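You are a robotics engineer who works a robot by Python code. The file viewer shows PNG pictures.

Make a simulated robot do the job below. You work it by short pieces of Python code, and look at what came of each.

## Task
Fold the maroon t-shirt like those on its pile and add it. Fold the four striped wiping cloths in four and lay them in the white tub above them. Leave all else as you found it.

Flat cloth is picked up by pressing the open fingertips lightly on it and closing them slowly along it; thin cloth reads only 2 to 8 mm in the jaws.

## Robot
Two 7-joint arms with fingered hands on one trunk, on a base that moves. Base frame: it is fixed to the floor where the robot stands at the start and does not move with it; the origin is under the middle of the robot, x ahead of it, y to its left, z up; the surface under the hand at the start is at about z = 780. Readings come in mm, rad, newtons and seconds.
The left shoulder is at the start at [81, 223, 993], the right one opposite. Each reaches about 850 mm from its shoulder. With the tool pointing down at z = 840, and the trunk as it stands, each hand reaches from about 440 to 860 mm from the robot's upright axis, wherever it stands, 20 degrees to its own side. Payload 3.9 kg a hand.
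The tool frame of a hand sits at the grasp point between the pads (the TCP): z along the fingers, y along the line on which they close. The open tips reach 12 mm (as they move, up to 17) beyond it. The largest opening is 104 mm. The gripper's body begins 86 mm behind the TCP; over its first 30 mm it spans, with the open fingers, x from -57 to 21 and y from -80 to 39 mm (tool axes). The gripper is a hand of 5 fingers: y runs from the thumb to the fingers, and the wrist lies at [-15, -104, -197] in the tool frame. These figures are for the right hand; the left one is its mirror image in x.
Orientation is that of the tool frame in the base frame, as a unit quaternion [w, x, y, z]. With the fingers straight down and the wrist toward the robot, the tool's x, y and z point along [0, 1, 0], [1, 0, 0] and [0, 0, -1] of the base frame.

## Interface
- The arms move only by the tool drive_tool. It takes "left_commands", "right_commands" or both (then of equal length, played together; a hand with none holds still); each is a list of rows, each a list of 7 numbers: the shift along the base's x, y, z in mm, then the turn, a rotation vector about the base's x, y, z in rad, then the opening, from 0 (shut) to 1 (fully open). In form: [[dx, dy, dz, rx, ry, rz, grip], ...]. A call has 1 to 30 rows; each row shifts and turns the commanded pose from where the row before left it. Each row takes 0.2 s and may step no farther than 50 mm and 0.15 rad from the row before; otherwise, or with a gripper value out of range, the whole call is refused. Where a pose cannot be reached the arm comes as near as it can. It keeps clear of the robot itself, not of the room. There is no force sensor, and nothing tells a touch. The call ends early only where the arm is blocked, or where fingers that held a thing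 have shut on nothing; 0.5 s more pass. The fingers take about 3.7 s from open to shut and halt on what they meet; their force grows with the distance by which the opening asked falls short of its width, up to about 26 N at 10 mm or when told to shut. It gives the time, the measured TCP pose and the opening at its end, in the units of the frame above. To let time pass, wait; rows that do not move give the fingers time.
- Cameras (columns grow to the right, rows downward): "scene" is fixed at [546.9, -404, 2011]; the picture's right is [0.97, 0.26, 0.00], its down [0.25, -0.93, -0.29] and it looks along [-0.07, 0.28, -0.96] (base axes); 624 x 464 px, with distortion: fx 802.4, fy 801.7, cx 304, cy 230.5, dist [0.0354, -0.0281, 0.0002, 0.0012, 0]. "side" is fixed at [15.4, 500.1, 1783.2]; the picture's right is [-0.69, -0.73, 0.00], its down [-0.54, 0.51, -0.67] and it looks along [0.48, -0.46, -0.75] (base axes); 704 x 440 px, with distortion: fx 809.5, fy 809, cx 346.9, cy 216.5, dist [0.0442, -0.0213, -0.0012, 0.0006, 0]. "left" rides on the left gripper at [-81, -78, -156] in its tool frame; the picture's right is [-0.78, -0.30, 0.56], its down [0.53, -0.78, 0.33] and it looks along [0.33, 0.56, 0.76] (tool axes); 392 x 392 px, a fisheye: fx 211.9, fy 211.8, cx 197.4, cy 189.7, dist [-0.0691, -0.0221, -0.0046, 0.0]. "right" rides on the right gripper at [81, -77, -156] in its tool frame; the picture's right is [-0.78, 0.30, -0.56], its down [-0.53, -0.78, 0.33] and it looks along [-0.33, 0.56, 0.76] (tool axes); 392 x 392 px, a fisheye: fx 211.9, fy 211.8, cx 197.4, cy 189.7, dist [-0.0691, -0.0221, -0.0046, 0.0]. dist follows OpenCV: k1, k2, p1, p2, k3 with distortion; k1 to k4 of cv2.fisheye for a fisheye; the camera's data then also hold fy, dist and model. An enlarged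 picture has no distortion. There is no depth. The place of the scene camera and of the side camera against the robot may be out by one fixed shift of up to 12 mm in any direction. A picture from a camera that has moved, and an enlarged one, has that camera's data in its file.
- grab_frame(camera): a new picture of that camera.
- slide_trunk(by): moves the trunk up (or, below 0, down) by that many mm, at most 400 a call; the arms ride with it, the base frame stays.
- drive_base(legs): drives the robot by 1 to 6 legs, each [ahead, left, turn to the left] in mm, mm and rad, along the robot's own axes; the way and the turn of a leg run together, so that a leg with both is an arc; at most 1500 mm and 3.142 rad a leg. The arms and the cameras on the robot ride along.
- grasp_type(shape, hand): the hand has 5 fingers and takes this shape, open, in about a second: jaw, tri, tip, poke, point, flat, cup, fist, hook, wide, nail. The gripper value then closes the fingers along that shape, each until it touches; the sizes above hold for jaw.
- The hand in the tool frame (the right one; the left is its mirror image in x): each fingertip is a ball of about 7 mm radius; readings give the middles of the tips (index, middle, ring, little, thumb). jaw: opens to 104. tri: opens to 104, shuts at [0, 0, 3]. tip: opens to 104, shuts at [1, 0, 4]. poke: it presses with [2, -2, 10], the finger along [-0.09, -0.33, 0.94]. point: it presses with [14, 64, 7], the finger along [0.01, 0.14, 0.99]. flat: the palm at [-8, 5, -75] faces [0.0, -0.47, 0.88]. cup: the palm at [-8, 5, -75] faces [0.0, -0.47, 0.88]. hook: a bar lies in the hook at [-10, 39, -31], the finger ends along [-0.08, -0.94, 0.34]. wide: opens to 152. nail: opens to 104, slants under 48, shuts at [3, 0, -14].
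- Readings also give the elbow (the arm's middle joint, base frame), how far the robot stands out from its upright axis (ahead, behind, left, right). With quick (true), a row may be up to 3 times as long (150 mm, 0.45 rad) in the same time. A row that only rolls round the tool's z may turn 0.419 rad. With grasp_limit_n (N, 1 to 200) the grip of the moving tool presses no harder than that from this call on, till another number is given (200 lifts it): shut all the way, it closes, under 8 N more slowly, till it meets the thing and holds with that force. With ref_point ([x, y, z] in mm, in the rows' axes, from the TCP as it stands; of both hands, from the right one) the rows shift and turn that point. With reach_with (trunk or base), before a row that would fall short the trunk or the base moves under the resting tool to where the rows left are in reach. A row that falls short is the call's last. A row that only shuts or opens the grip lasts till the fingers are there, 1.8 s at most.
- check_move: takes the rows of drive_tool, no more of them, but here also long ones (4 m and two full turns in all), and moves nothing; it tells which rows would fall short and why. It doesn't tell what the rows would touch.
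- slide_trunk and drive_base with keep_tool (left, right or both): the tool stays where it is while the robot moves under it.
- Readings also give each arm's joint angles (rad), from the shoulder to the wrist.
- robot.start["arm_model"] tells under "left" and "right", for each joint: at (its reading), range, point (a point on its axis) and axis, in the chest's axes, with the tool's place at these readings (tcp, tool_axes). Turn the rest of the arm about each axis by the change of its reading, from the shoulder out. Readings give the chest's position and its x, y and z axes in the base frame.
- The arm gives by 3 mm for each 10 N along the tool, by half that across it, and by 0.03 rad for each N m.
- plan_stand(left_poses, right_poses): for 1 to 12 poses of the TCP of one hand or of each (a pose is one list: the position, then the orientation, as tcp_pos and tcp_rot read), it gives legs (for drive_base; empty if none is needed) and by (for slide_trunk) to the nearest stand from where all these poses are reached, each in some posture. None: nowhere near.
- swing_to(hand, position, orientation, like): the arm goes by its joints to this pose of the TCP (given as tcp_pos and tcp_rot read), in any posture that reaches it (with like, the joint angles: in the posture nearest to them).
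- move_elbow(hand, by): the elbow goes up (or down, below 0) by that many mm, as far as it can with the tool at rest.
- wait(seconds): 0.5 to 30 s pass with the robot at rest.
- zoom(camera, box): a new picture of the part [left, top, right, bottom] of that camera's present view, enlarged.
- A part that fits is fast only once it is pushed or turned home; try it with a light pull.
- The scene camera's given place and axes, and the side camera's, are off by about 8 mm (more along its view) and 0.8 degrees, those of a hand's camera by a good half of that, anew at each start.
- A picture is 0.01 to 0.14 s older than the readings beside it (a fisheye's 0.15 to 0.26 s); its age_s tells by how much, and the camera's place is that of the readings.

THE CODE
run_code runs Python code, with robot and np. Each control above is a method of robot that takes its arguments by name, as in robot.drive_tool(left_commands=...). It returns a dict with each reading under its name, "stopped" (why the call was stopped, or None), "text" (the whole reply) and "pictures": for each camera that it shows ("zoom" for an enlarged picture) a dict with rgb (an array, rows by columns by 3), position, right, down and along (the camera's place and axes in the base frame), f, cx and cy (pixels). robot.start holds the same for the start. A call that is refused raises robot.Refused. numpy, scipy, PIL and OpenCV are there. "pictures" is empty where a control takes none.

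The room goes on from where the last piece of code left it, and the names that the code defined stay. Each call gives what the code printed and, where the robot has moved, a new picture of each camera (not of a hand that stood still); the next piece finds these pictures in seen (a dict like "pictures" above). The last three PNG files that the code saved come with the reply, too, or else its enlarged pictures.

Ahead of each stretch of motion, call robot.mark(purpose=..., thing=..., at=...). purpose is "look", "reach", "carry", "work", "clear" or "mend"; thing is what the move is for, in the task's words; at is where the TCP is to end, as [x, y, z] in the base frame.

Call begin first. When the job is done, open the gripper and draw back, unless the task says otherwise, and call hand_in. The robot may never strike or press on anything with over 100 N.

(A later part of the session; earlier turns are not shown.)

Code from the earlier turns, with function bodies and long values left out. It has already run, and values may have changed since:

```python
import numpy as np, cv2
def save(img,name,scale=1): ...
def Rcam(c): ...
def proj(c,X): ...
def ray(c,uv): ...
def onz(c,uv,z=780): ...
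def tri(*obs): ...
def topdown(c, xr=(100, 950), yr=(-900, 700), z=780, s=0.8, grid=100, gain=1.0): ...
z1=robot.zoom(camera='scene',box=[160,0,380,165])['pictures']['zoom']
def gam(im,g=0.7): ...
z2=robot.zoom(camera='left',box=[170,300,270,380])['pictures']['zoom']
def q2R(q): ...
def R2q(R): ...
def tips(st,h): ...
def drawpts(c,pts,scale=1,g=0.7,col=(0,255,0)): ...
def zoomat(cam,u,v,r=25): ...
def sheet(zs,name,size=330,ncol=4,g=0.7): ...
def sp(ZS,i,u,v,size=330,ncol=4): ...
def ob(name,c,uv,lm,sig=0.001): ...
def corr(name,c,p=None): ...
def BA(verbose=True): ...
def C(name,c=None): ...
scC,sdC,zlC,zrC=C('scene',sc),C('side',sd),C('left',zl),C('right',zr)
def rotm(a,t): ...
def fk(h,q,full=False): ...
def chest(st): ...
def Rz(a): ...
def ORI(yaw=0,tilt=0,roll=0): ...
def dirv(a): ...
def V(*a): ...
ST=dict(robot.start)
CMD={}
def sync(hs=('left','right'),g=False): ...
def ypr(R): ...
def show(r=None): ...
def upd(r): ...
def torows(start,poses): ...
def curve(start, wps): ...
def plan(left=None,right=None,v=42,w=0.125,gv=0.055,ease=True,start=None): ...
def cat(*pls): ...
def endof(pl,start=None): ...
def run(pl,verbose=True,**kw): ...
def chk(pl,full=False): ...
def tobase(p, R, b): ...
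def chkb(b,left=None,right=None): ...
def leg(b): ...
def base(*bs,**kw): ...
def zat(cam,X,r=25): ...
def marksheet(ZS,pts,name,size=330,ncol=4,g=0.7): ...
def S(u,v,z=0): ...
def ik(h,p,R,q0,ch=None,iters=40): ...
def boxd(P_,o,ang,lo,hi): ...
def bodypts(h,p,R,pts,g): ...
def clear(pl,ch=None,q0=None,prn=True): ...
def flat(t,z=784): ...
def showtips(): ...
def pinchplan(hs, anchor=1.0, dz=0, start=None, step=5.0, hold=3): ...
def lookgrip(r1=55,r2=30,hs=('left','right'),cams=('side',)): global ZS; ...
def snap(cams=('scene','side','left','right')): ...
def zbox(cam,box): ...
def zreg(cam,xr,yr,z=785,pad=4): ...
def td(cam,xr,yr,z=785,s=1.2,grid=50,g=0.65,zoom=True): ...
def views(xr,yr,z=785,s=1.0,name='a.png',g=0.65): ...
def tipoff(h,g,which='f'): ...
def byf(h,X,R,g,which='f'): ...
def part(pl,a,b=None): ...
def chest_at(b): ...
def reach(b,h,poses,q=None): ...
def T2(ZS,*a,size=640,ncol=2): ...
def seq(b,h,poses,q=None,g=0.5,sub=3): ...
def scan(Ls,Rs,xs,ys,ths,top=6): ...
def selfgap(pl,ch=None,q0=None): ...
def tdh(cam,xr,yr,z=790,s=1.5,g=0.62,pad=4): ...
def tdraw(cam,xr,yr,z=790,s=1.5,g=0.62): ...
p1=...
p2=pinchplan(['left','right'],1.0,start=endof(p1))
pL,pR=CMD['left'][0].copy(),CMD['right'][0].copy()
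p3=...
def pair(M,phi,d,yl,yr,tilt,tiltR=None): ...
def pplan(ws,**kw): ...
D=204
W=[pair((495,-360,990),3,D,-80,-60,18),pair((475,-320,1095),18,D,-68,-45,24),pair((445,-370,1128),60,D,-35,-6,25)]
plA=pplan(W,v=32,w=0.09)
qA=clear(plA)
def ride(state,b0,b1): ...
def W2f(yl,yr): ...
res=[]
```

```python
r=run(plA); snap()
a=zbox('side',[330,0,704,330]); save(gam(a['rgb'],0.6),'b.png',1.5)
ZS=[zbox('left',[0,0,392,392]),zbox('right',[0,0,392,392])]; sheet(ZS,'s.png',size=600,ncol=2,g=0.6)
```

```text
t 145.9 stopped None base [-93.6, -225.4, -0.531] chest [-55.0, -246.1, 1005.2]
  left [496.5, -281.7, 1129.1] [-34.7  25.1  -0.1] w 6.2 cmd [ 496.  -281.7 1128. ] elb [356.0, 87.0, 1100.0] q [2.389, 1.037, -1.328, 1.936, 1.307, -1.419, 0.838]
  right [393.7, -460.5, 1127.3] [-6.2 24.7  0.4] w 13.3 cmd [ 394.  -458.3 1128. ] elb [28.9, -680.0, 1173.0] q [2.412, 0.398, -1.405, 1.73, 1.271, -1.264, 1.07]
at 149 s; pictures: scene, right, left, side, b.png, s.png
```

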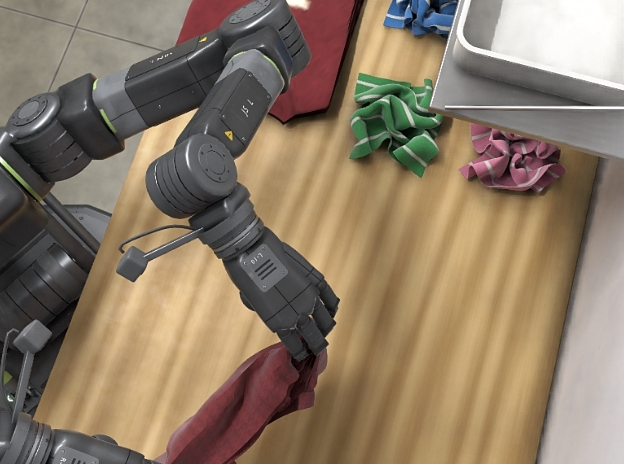

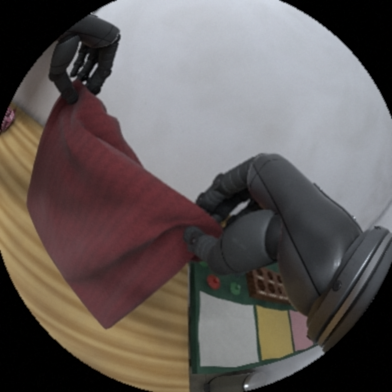

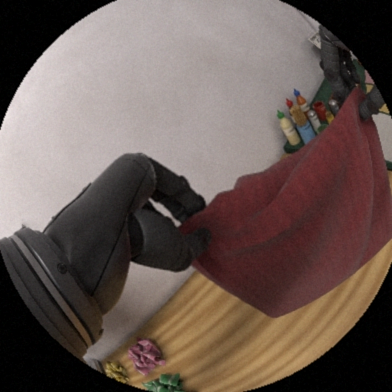

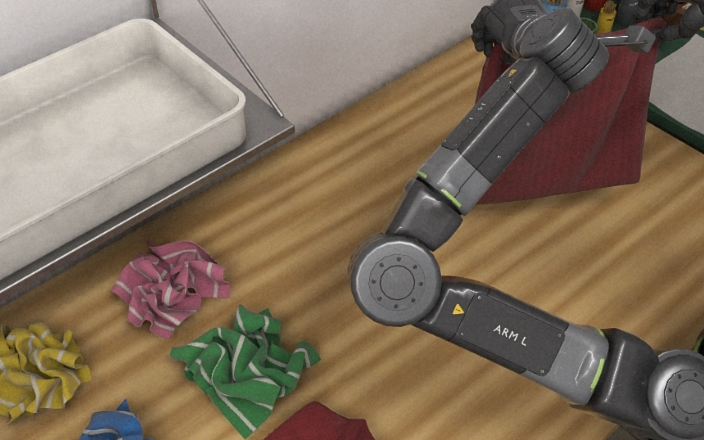

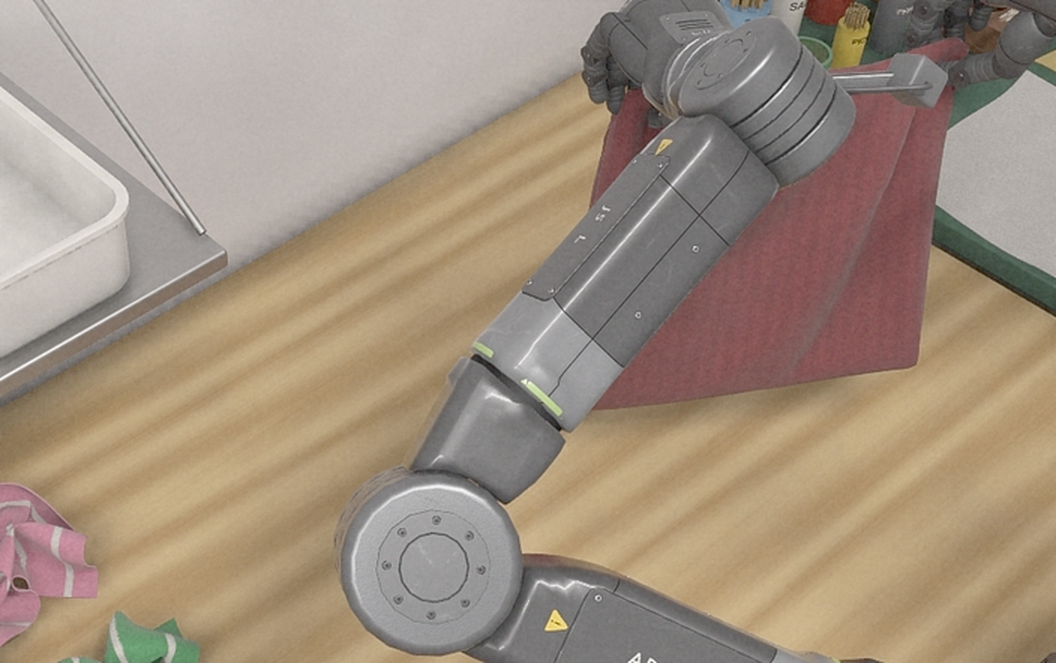

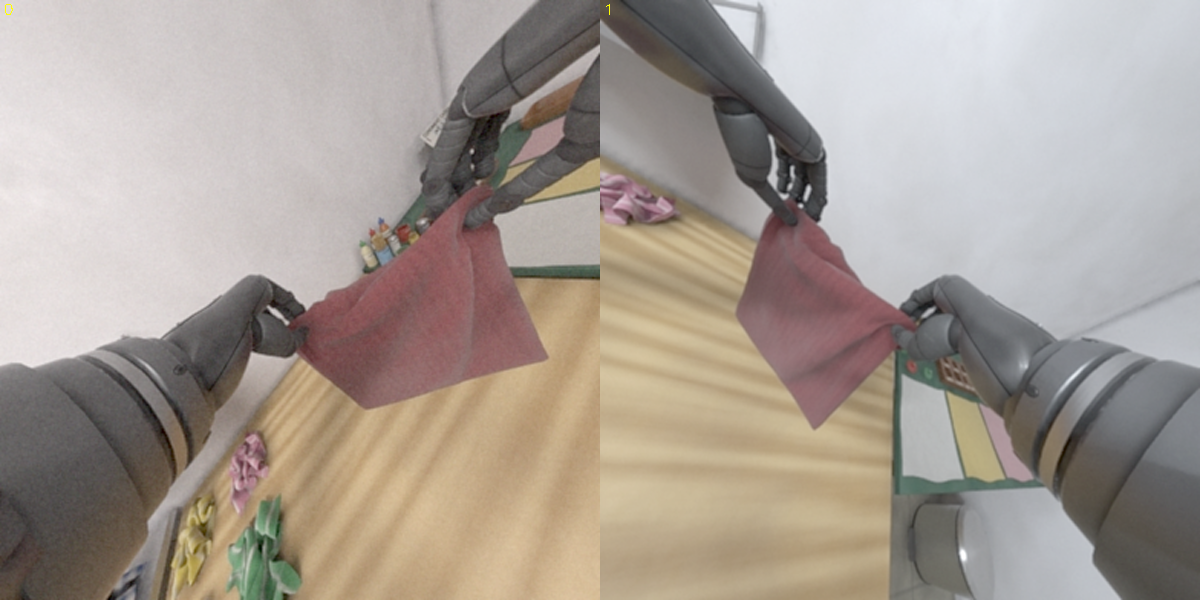

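```python
kw=dict(size=600,ncol=2)
c1=T2(ZS,(0,365,409),(1,737,315),**kw); c2=T2(ZS,(0,548,358),(1,813,430),**kw); print(c1,c2,np.linalg.norm(c1[0]-c2[0]))
if min(c1[0][2],c2[0][2])>832:
    B3=(-120,-15,0.84)
    r=base(B3); snap()
```

```text
(array([ 495.2, -237.6,  874. ]), [0.6, 0.6]) (array([ 331.4, -457.6,  883.8]), [2.5, 2.5]) 274.4566996813887
t 156.9 stopped None base [-121.1, -16.8, 0.846] chest [-92.3, 19.6, 1005.2]
  left [53.9, 552.6, 1128.7] [43.6 25.  -0.1] w 5.9 cmd [  53.9  552.6 1128.7] elb [-335.0, 489.0, 1100.0] q [2.389, 1.037, -1.326, 1.934, 1.307, -1.419, 0.838]
  right [207.5, 416.6, 1127.9] [72.2 25.2 -0. ] w 6.2 cmd [ 207.5  416.6 1127.9] elb [350.0, 15.0, 1173.0] q [2.414, 0.396, -1.407, 1.731, 1.264, -1.264, 1.075]
at 158 s; pictures: scene, right, left, side
```

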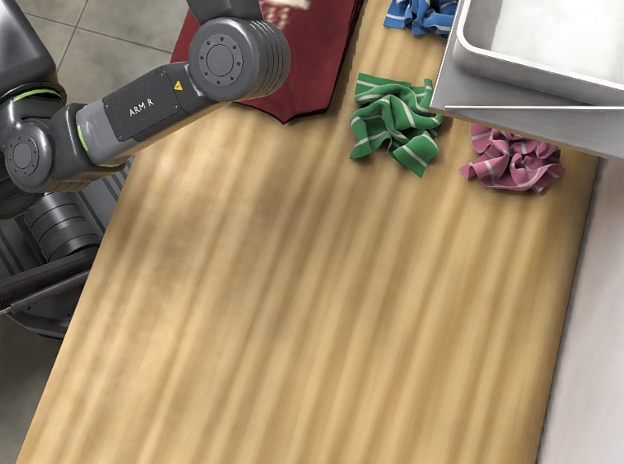

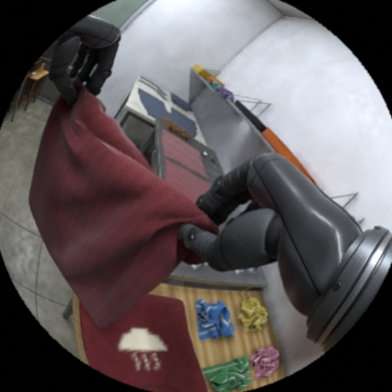

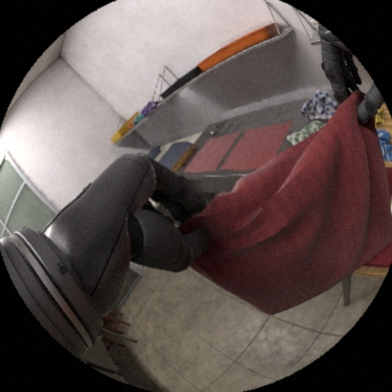

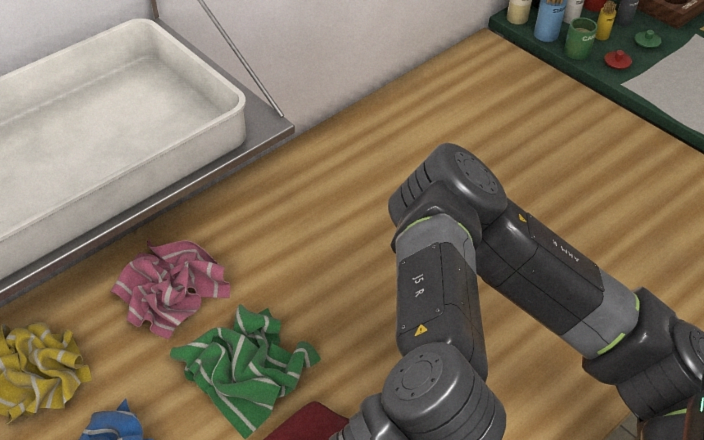

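```python
W=[pair((235,520,1110),165,D,58,92,30),pair((291,528,1072),182,D,68,106,32),pair((293,460,1036),182,D,68,106,28),pair((296,365,975),182,D,68,106,22)]
plB=pplan(W,v=28,w=0.09)
clear(plB); print(selfgap(plB).min()); t=chk(plB); print(t[:300])
if t.startswith('every'):
    r=run(plB); snap(); showtips()
    ZS=[zbox('left',[0,0,392,392]),zbox('right',[0,0,392,392])]; sheet(ZS,'s.png',size=650,ncol=2,g=0.6)
```

```text
left shelf,tub,wall,table,-ep,-er min [344.85 354.45 636.96 194.83  -0.14  -0.  ] at [15 15 15  0  0  0] of 16 q [ 2.28  0.2  -1.57  2.01  1.11 -1.98  1.98]
right shelf,tub,wall,table,-ep,-er min [ 61.62  70.21 354.5  158.01  -0.28  -0.  ] at [15 13 15 15  7 15] of 16 q [ 1.81  0.8  -1.17  1.48  1.88 -0.99 -0.37]
73.0
every row is in reach
left fingertips at the last pose, as now bent (base frame): [[205.0, 370.0, 975.0], [189.0, 378.0, 975.0], [171.0, 377.0, 976.0], [155.0, 378.0, 988.0], [191.0, 358.0, 972.0]]
right fingertips at the last pose, as now bent (base frame): [[388.0, 381.0, 975.0], [405.0, 380.0, 97
t 162.0 stopped None base [-121.1, -16.7, 0.846] chest [-90.3, 18.0, 1006.2]
  left [194.7, 361.5, 975.3] [67.8 21.8  0.2] w 5.6 cmd [194.1 361.4 975. ] elb [-94.0, 415.0, 1195.0] q [2.48, 0.192, -1.744, 2.021, 1.258, -1.789, 2.058]
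  right [398.4, 367.6, 975.3] [106.   22.3   0.1] w 5.9 cmd [397.9 368.6 975. ] elb [426.0, -71.0, 1002.0] q [1.801, 0.801, -1.154, 1.499, 1.859, -0.991, -0.354]
  left [[-7.7, 11.4, 4.4], [11.0, 11.9, 4.9], [28.7, 5.9, 0.9], [43.3, 5.9, -11.8], [3.7, -4.6, 1.3]] z [975.4 975.2 976.7 988.6 972.4]
  right [[6.1, 14.1, 4.9], [-10.5, 8.8, 3.5], [-27.8, 5.0, -0.5], [-43.4, 7.3, -11.8], [9.7, -4.8, 0.7]] z [976.1 975.4 977.6 988.9 972.9]
at 162 s; pictures: scene, right, left, side, s.png
```

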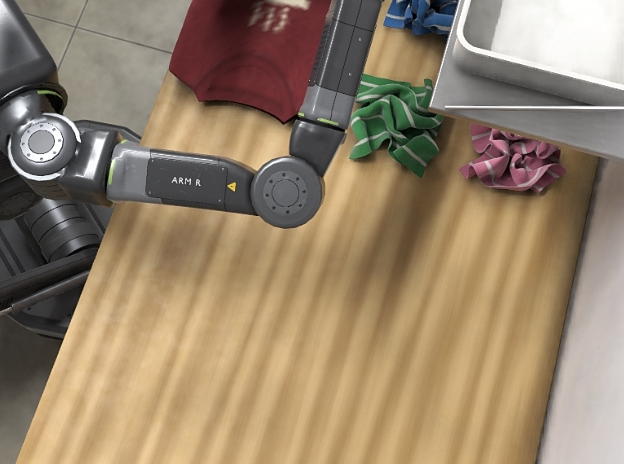

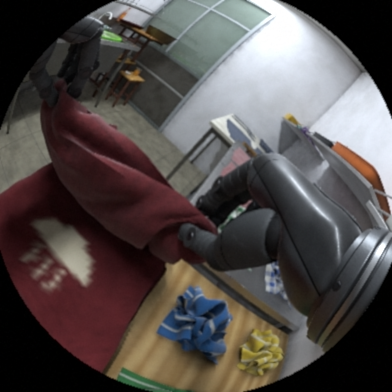

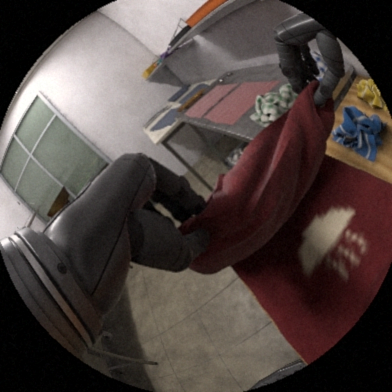

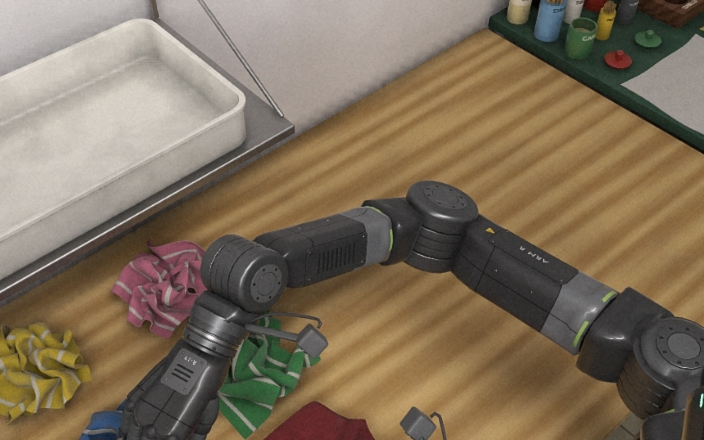

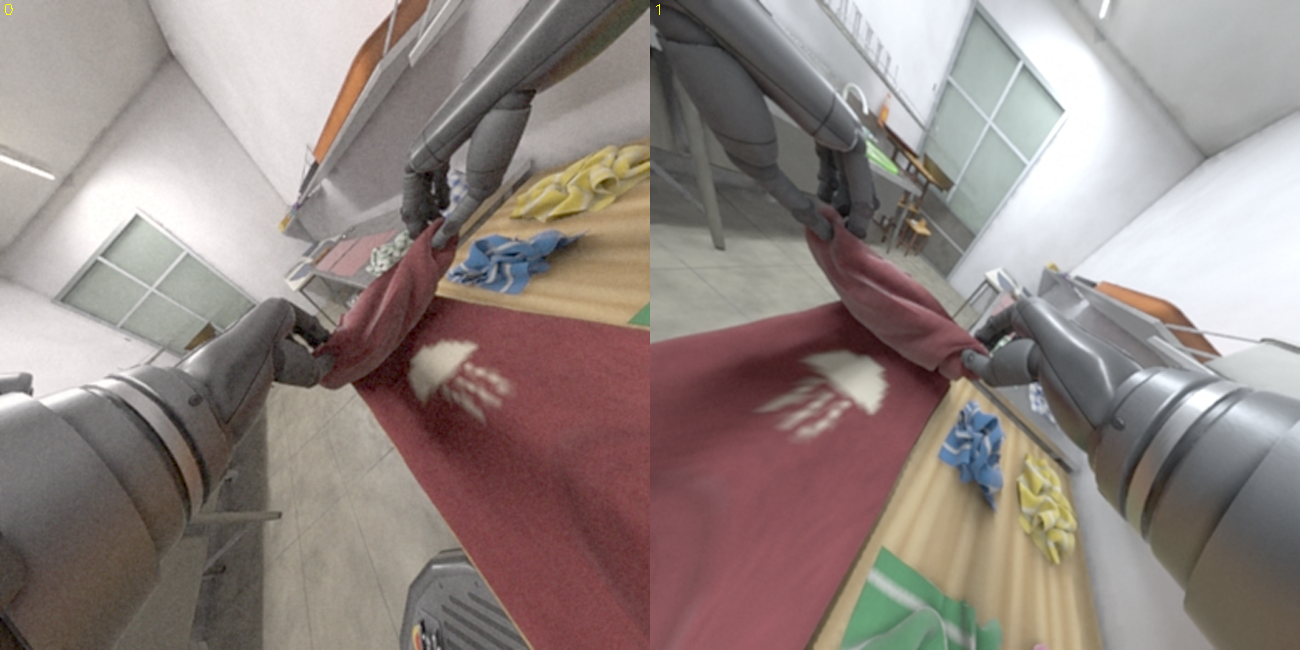

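```python
W=[pair((298,280,905),181.5,D,67,106,17),pair((300,203,840),181.5,D,66,106,12)]
plC=pplan(W,v=24,w=0.09)
clear(plC); print(selfgap(plC).min()); t=chk(plC); print(t[:300])
if t.startswith('every'):
    r=run(plC); snap(); showtips()
    ZS=[zbox('left',[0,0,392,392]),zbox('right',[0,0,392,392]),zbox('scene',[140,0,400,190]),zbox('side',[220,300,440,440])]; sheet(ZS,'s.png',size=650,ncol=2,g=0.6)
```

```text
left shelf,tub,wall,table,-ep,-er min [344.6  354.55 624.13 120.76  -0.17  -0.  ] at [1 0 9 9 9 9] of 10 q [ 2.27 -0.25 -1.75  1.99  1.36 -1.83  2.49]
right shelf,tub,wall,table,-ep,-er min [ 61.6   71.82 353.15 120.76  -0.17  -0.  ] at [0 0 8 9 9 0] of 10 q [ 1.54  1.27 -1.2   1.91  1.9  -0.92 -0.49]
81.0
every row is in reach
left fingertips at the last pose, as now bent (base frame): [[209.0, 208.0, 838.0], [193.0, 216.0, 838.0], [175.0, 217.0, 840.0], [160.0, 221.0, 853.0], [194.0, 197.0, 838.0]]
right fingertips at the last pose, as now bent (base frame): [[392.0, 217.0, 838.0], [409.0, 217.0, 83
t 165.2 stopped None base [-121.1, -16.6, 0.848] chest [-90.3, 17.5, 1004.8]
  left [198.4, 201.0, 841.7] [66.1 12.   0.2] w 5.3 cmd [198.  200.3 840. ] elb [33.0, 345.0, 1116.0] q [2.222, -0.243, -1.71, 1.986, 1.328, -1.895, 2.473]
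  right [401.9, 206.0, 843.3] [106.   12.5   0.3] w 5.9 cmd [402.  205.7 840. ] elb [403.0, -224.0, 972.0] q [1.536, 1.274, -1.175, 1.915, 1.906, -0.927, -0.485]
  left [[-7.7, 11.4, 4.4], [10.9, 12.4, 4.1], [27.9, 4.9, 0.6], [43.3, 5.9, -11.8], [0.7, -7.0, 1.6]] z [839.7 840.3 842.2 854.6 838.7]
  right [[6.1, 14.1, 4.9], [-9.7, 7.4, 3.0], [-27.8, 5.0, -0.5], [-43.4, 7.3, -11.8], [9.3, -5.4, 1.3]] z [841.6 841.9 844.7 856.2 840.9]
at 165 s; pictures: scene, right, left, side, s.png
```

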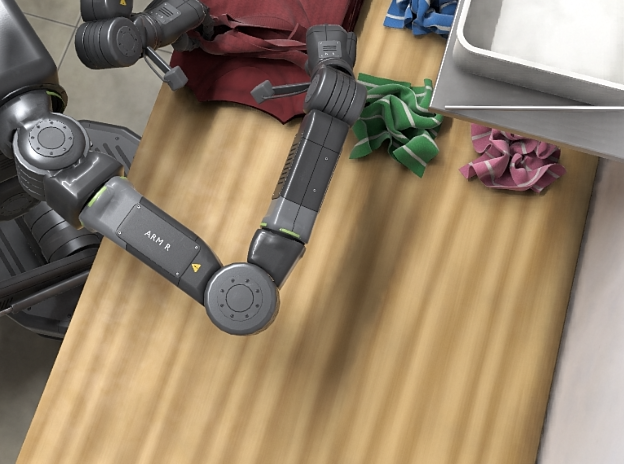

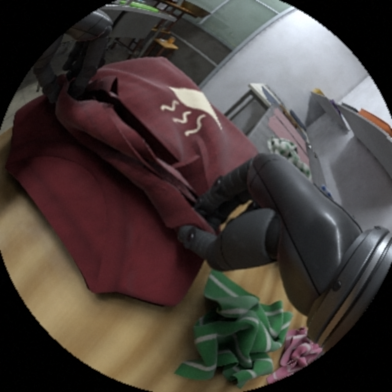

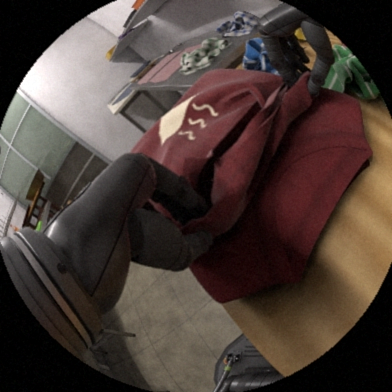

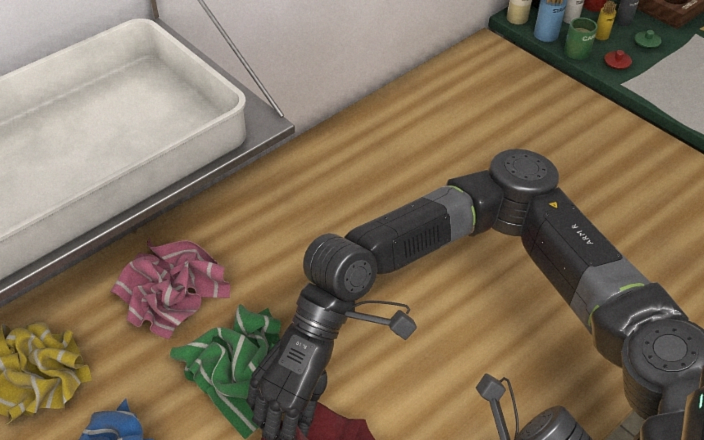

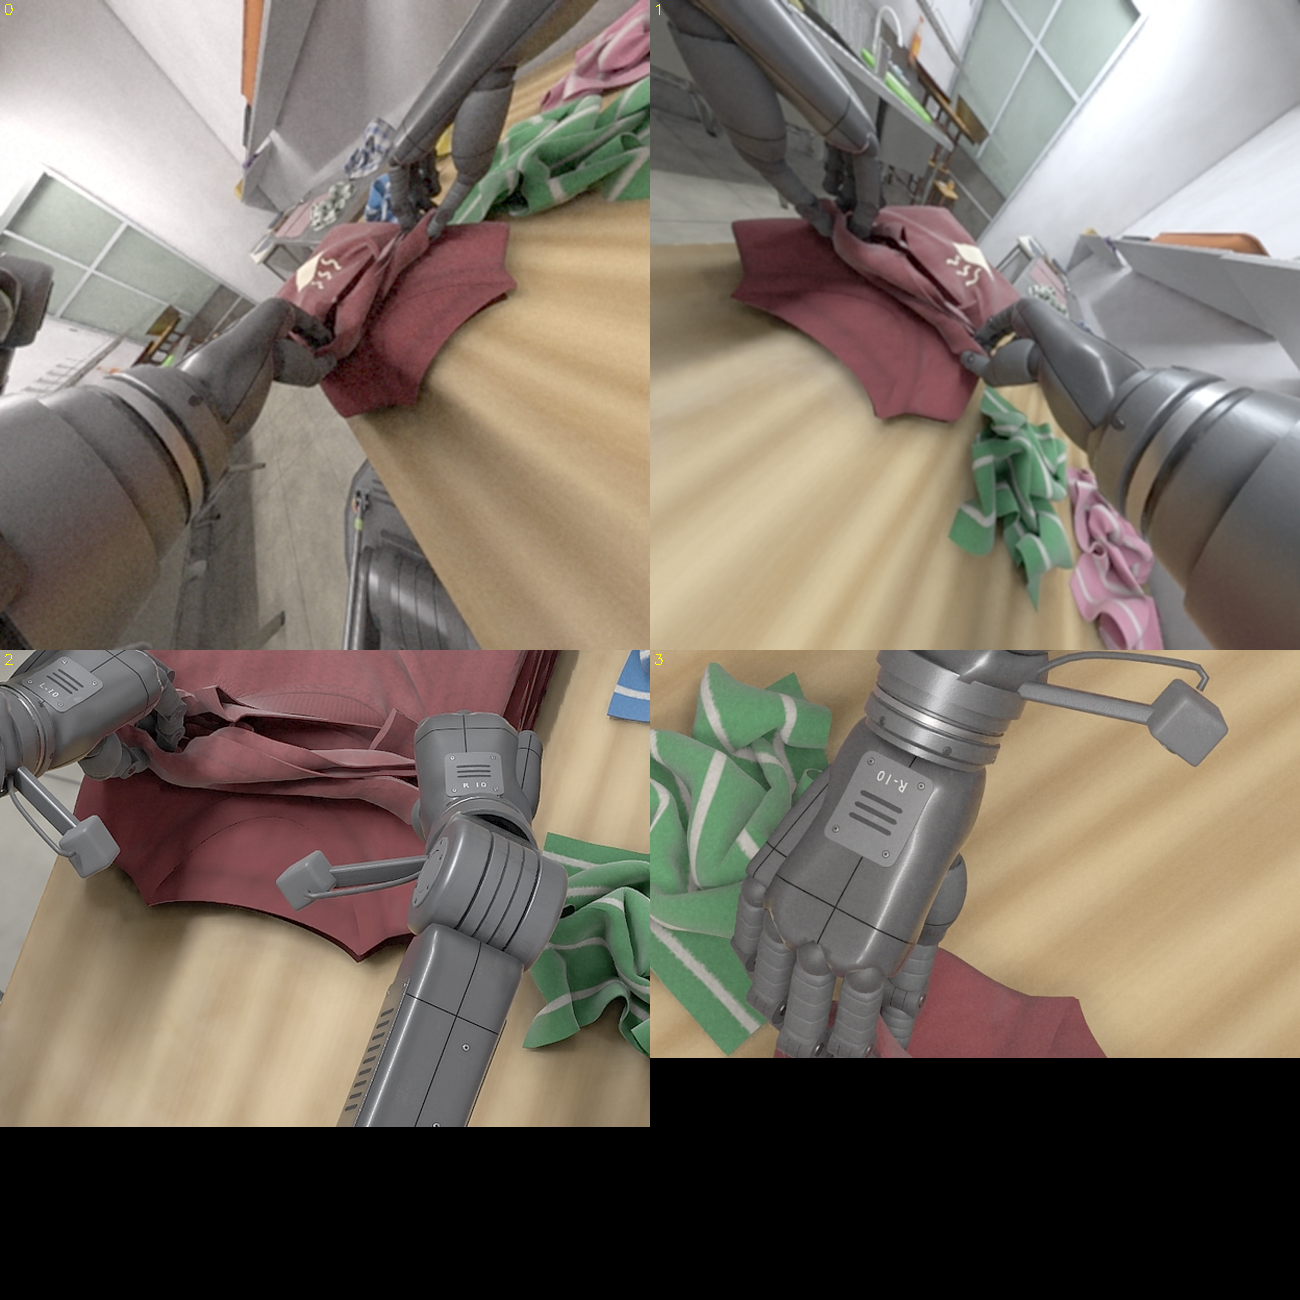

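```python
ZS=[zat('left',V(290,400,820),60),zat('right',V(290,400,820),75),zbox('scene',[170,0,370,110])]
sheet(ZS,'s0.png',size=700,ncol=2,g=0.6)
pc=[V(427,467,803),V(148,478,803),V(427,362,803),V(150,292,803)]
marksheet(ZS,pc,'s.png',size=700,ncol=2,g=0.6)
xr,yr=(100,500),(50,550)
save(np.hstack([tdraw('left',xr,yr,815,1.3),tdraw('right',xr,yr,815,1.3)]),'a.png')
```

```text
at 165 s; pictures: s0.png, s.png, a.png
```

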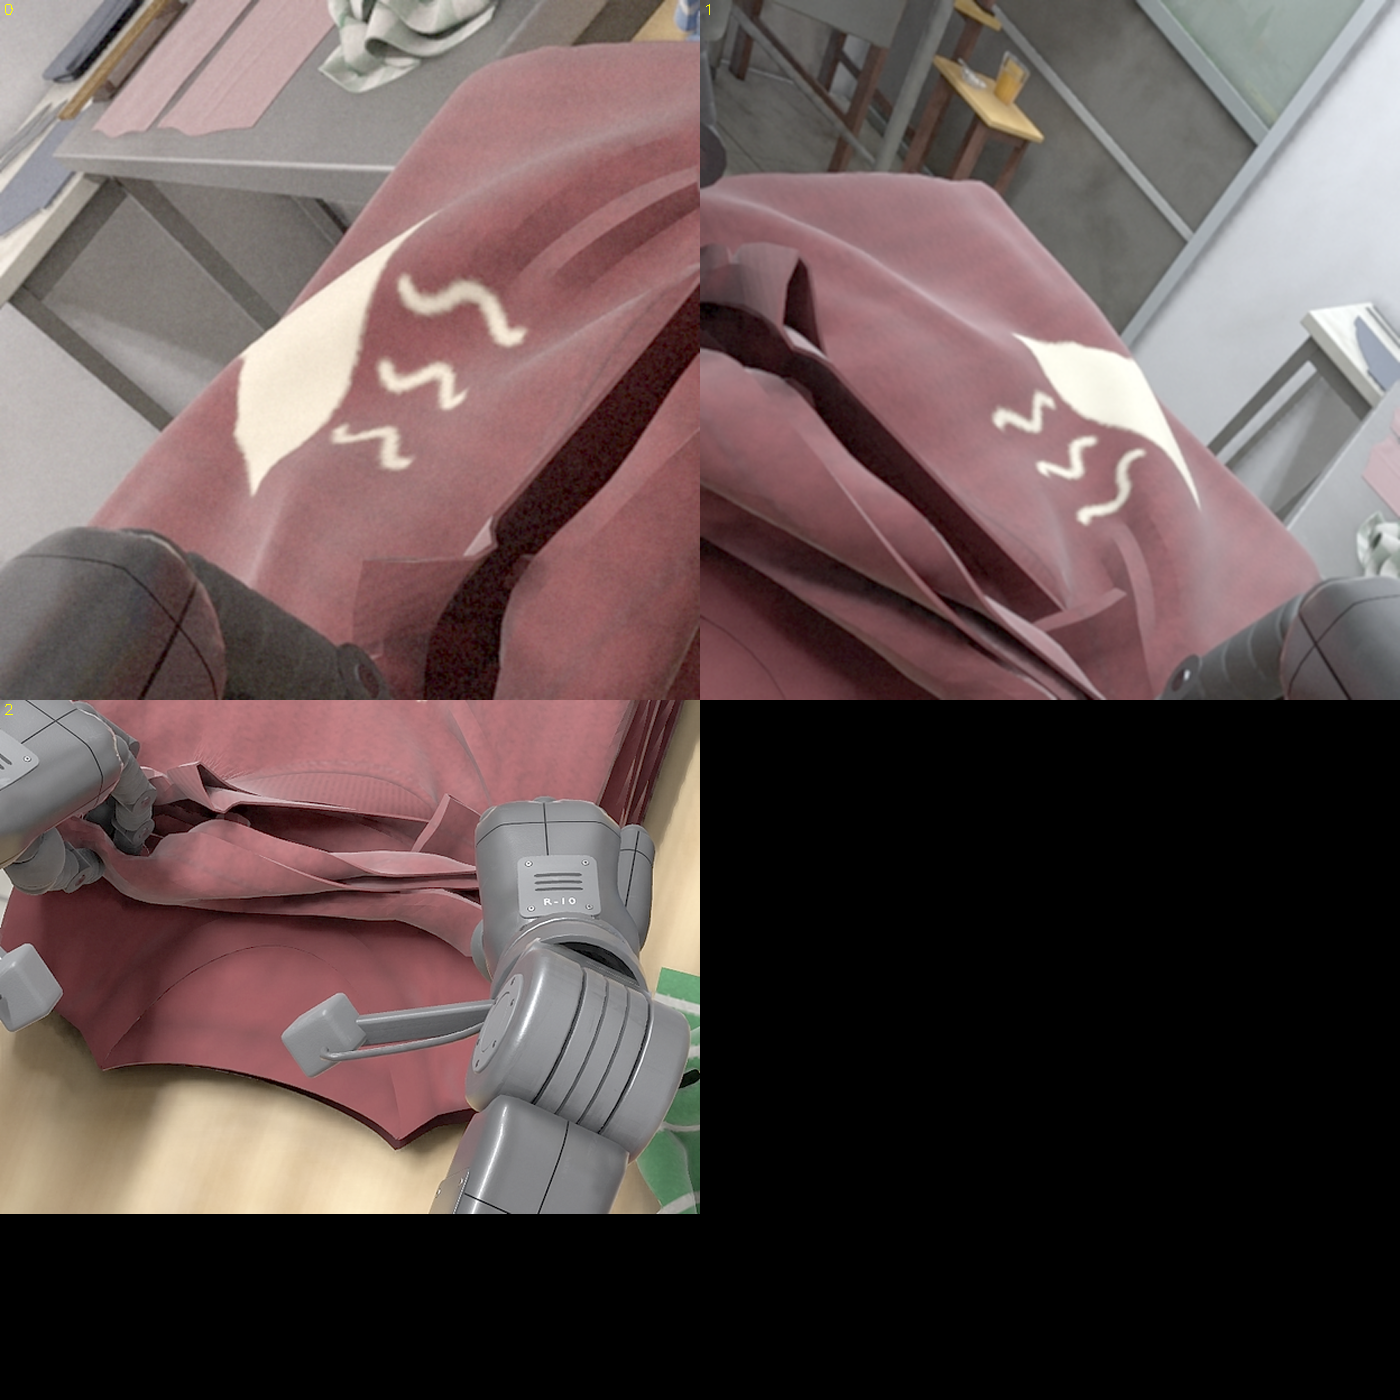

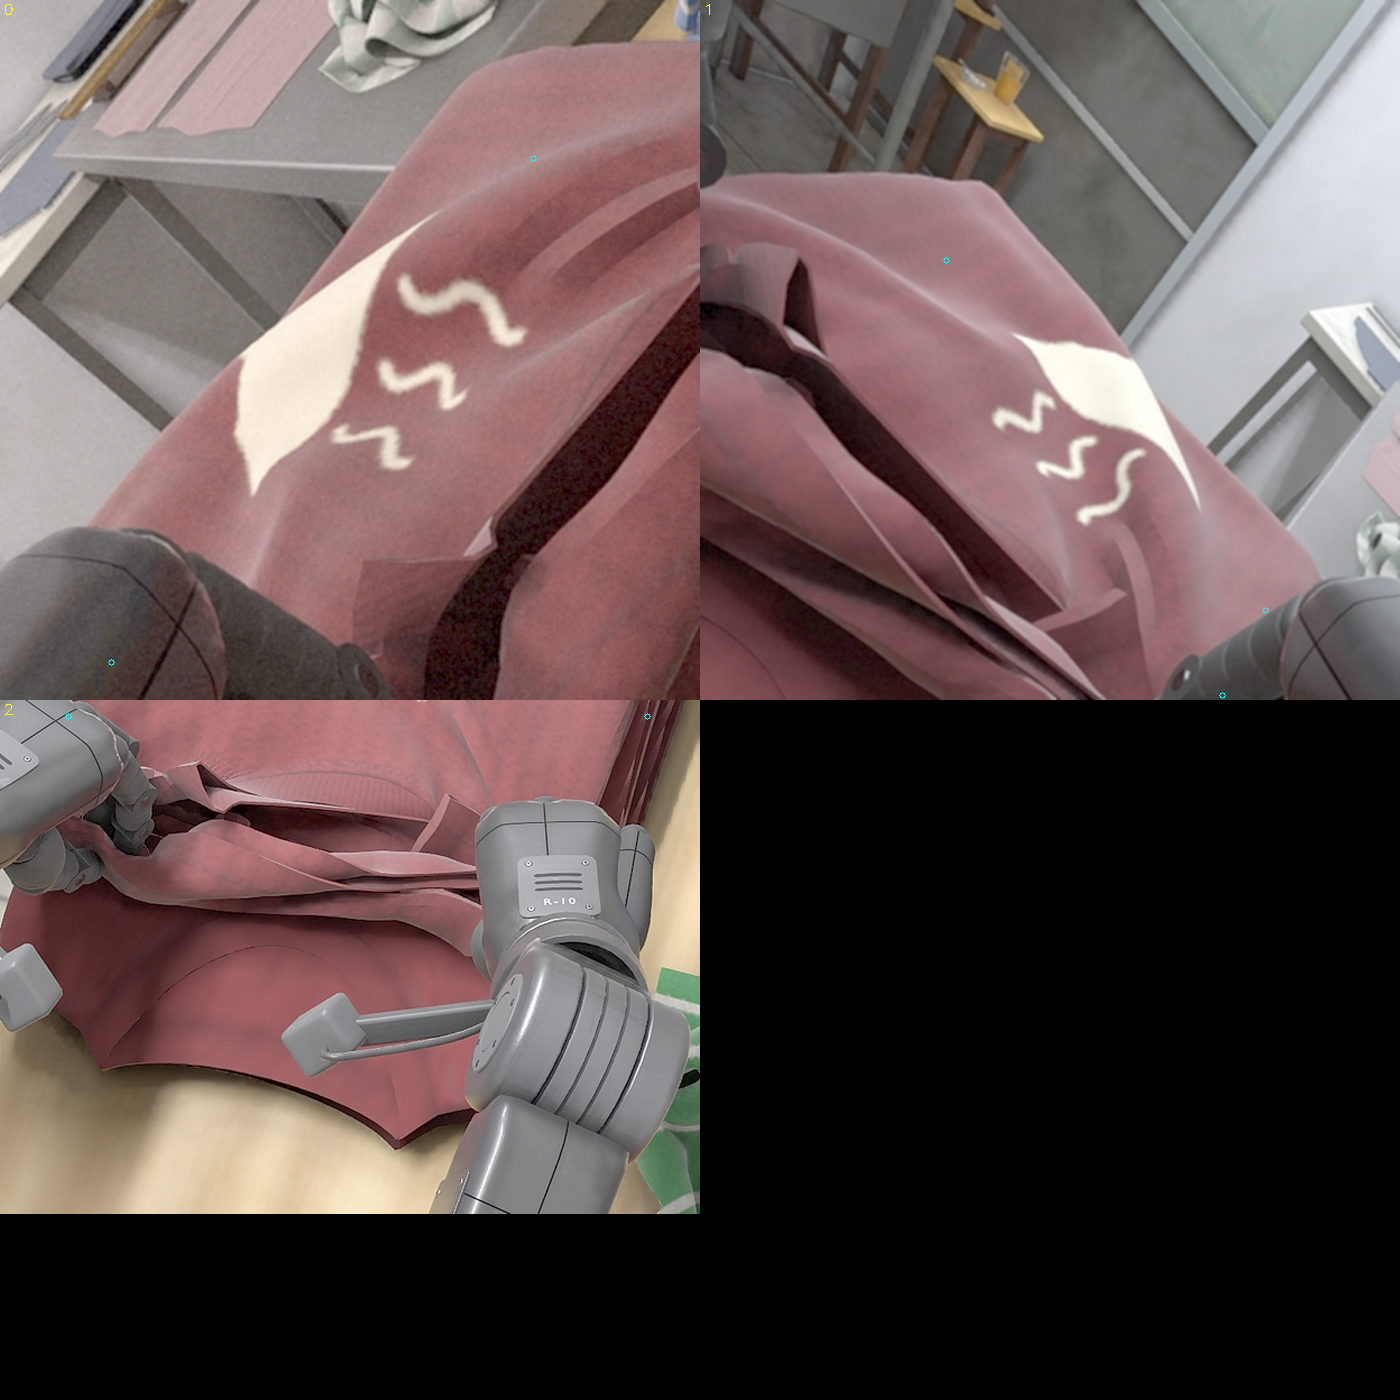

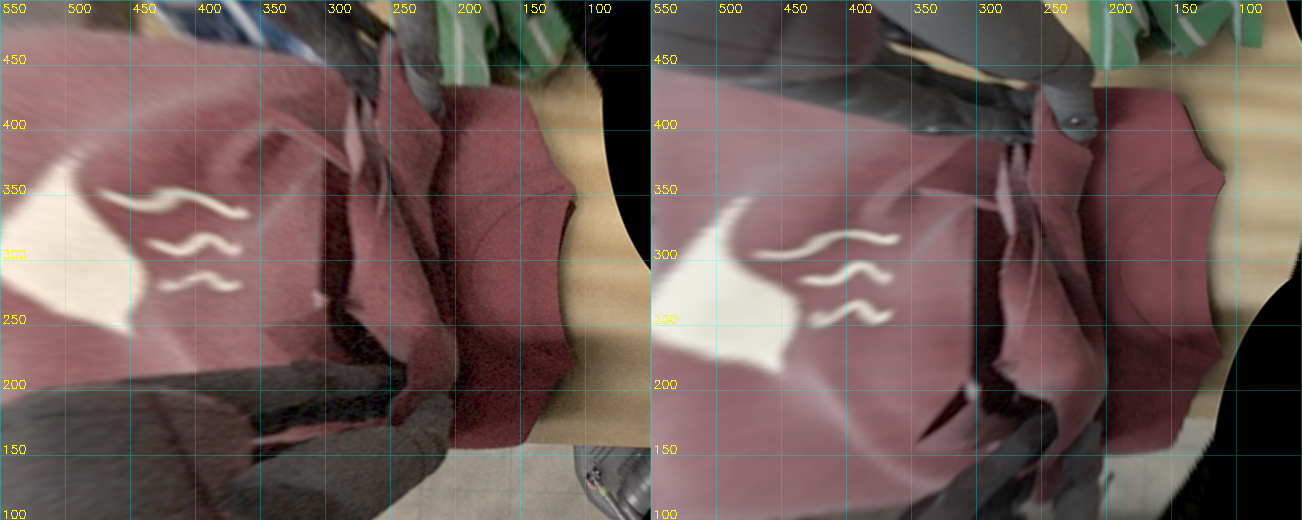

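```python
kw=dict(size=700,ncol=2)
print('print L',T2(ZS,(0,252,494),(1,1014,333),**kw)); print('print R',T2(ZS,(0,436,213),(1,1198,506),**kw))
print('steam L end',T2(ZS,(0,410,463),(1,998,425),**kw)); print('steam R end',T2(ZS,(0,522,332),(1,1082,518),**kw)); print('steam R top',T2(ZS,(0,402,280),(1,1142,453),**kw))
print('collar tip R',T2(ZS,(1,1123,592),(2,445,795),**kw)); print('collar tip L',T2(ZS,(0,361,563),(1,797,250),(2,197,763),**kw))
print('far corner R',T2(ZS,(0,478,68),(1,1310,565),**kw))
z,uv=sp(ZS,1,985,183,700,2)
for h in(805,820,835,850): print(h,onz(C('right',z),uv,h).round())
z,uv=sp(ZS,0,478,68,700,2)
for h in(805,820,835,850): print(h,onz(C('left',z),uv,h).round())
```

```text
print L (array([239.8, 379.6, 845.2]), [1.1, 1.1])
print R (array([352.1, 394.2, 848.9]), [0.8, 0.8])
steam L end (array([274.1, 323. , 839. ]), [1.3, 1.3])
steam R end (array([322.7, 320.6, 838.7]), [1.1, 1.1])
steam R top (array([319. , 363.6, 857.8]), [0.7, 0.7])
collar tip R (array([353.7, 255.3, 870.8]), [0.6, 0.6])
collar tip L (array([238.8, 236.2, 882.4]), [1.7, 1.7, 2.0])
far corner R (array([418.8, 447.7, 850.3]), [0.7, 0.7])
805 [ 79. 614. 805.]
820 [102. 568. 820.]
835 [126. 522. 835.]
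850 [149. 476. 850.]
805 [487. 583. 805.]
820 [465. 539. 820.]
835 [442. 495. 835.]
850 [420. 451. 850.]
at 165 s; pictures: none, as the robot has not moved
```

```python
z2C=C('left',z2); z1C=C('scene',z1)
def mos(c,z,xr=(130,470),yr=(90,500)):
    c=dict(c); c['rgb']=gam(c['rgb'],0.65); return topdown(c,xr=xr,yr=yr,z=z,s=1.0,grid=50)
rows=[np.hstack([mos(z1C,z),mos(zlC,z),mos(z2C,z)]) for z in(805,820,835)]
save(np.vstack(rows),'a.png')
```

```text
at 165 s; pictures: a.png
```

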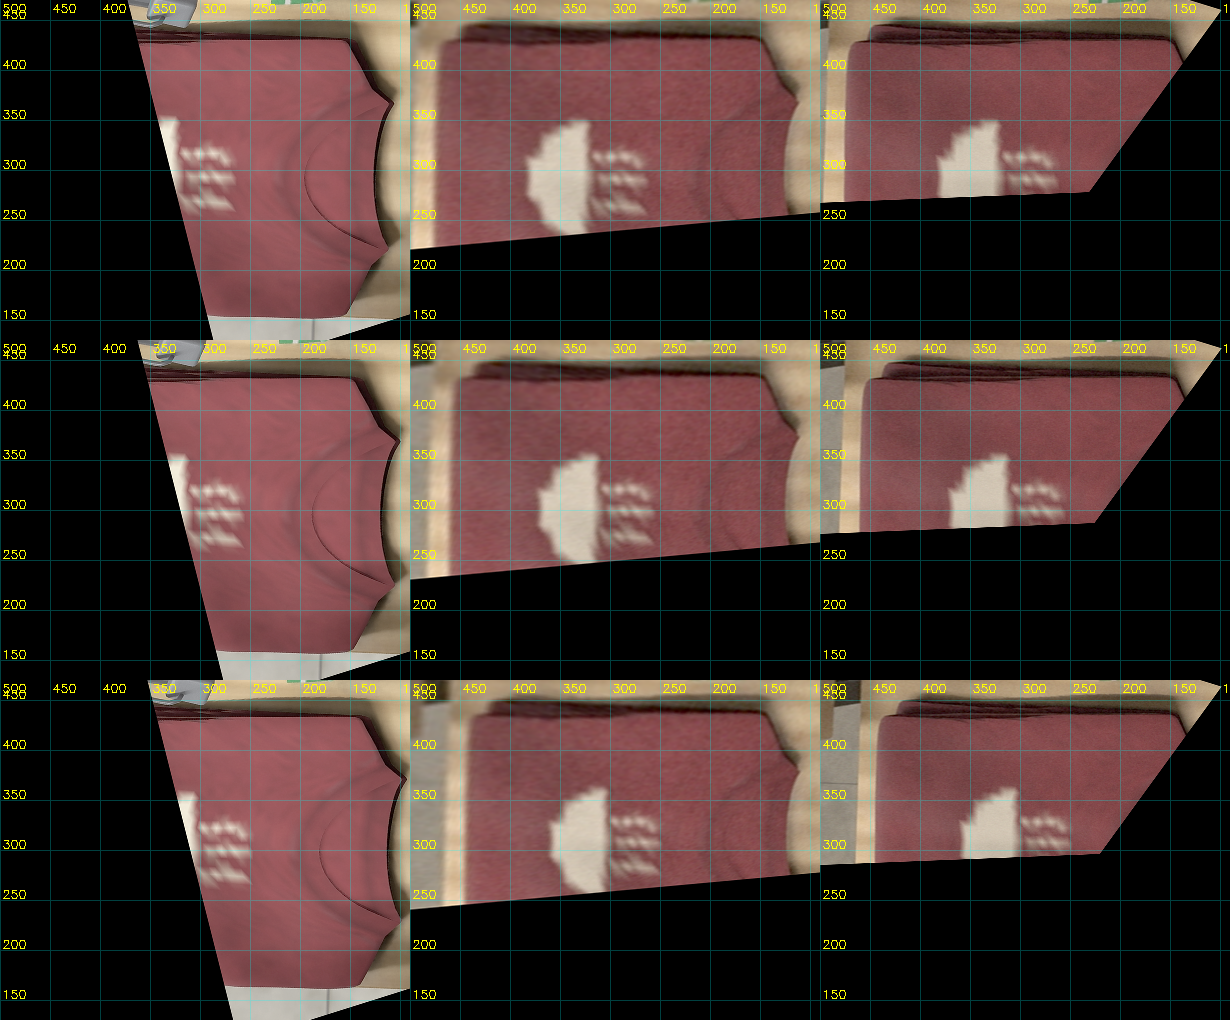

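```python
robot.mark(purpose='work',thing='smooth the collar end of the maroon t-shirt on the pile',at=[300,110,850])
pL,pR=CMD['left'][0].copy(),CMD['right'][0].copy()
pl=plan(left=[(pL+V(0,-10,4),ORI(66,8),0.3),(pL+V(0,-18,22),ORI(64,2),0.55)],right=[(pR+V(0,-10,4),ORI(106,8),0.3),(pR+V(0,-18,22),ORI(104,0),0.55)],v=10,ease=False)
t=chk(pl); print(t[:200])
if t.startswith('every'):
    r=run(pl); snap(); showtips()
    ZS=[zat('left',V(270,200,840),95),zat('right',V(330,200,840),95),zbox('scene',[150,0,390,150]),zbox('side',[220,300,440,440])]; sheet(ZS,'s.png',size=650,ncol=2,g=0.6)
```

```text
every row is in reach
left fingertips at the last pose, as now bent (base frame): [[209.0, 189.0, 858.0], [194.0, 198.0, 858.0], [175.0, 199.0, 861.0], [162.0, 206.0, 874.0], [194.0, 176.0, 860.0]]
ri
t 168.6 stopped None base [-121.1, -16.7, 0.846] chest [-89.5, 17.0, 1005.0]
  left [198.2, 182.2, 861.5] [64.1  1.9 -0. ] w 57.0 cmd [198.  182.3 862. ] elb [19.0, 362.0, 1123.0] q [2.231, -0.175, -1.606, 1.955, 1.438, -1.815, 2.358]
  right [402.3, 187.0, 861.2] [103.9   0.2   0.1] w 57.4 cmd [402.  187.7 862. ] elb [412.0, -203.0, 984.0] q [1.669, 1.21, -1.182, 1.92, 1.778, -1.197, -0.279]
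  left [[-6.5, 36.4, 4.1], [10.9, 35.5, 4.6], [27.0, 35.9, -0.1], [41.9, 38.1, -12.2], [0.8, -34.7, 2.7]] z [858.6 858.1 862.8 874.9 857.7]
  right [[6.7, 35.8, 4.3], [-11.0, 34.9, 3.6], [-28.3, 36.2, -0.2], [-43.2, 38.9, -11.3], [-0.2, -37.0, 3.2]] z [857.1 857.7 861.5 872.6 857.8]
at 169 s; pictures: scene, right, left, side, s.png
```

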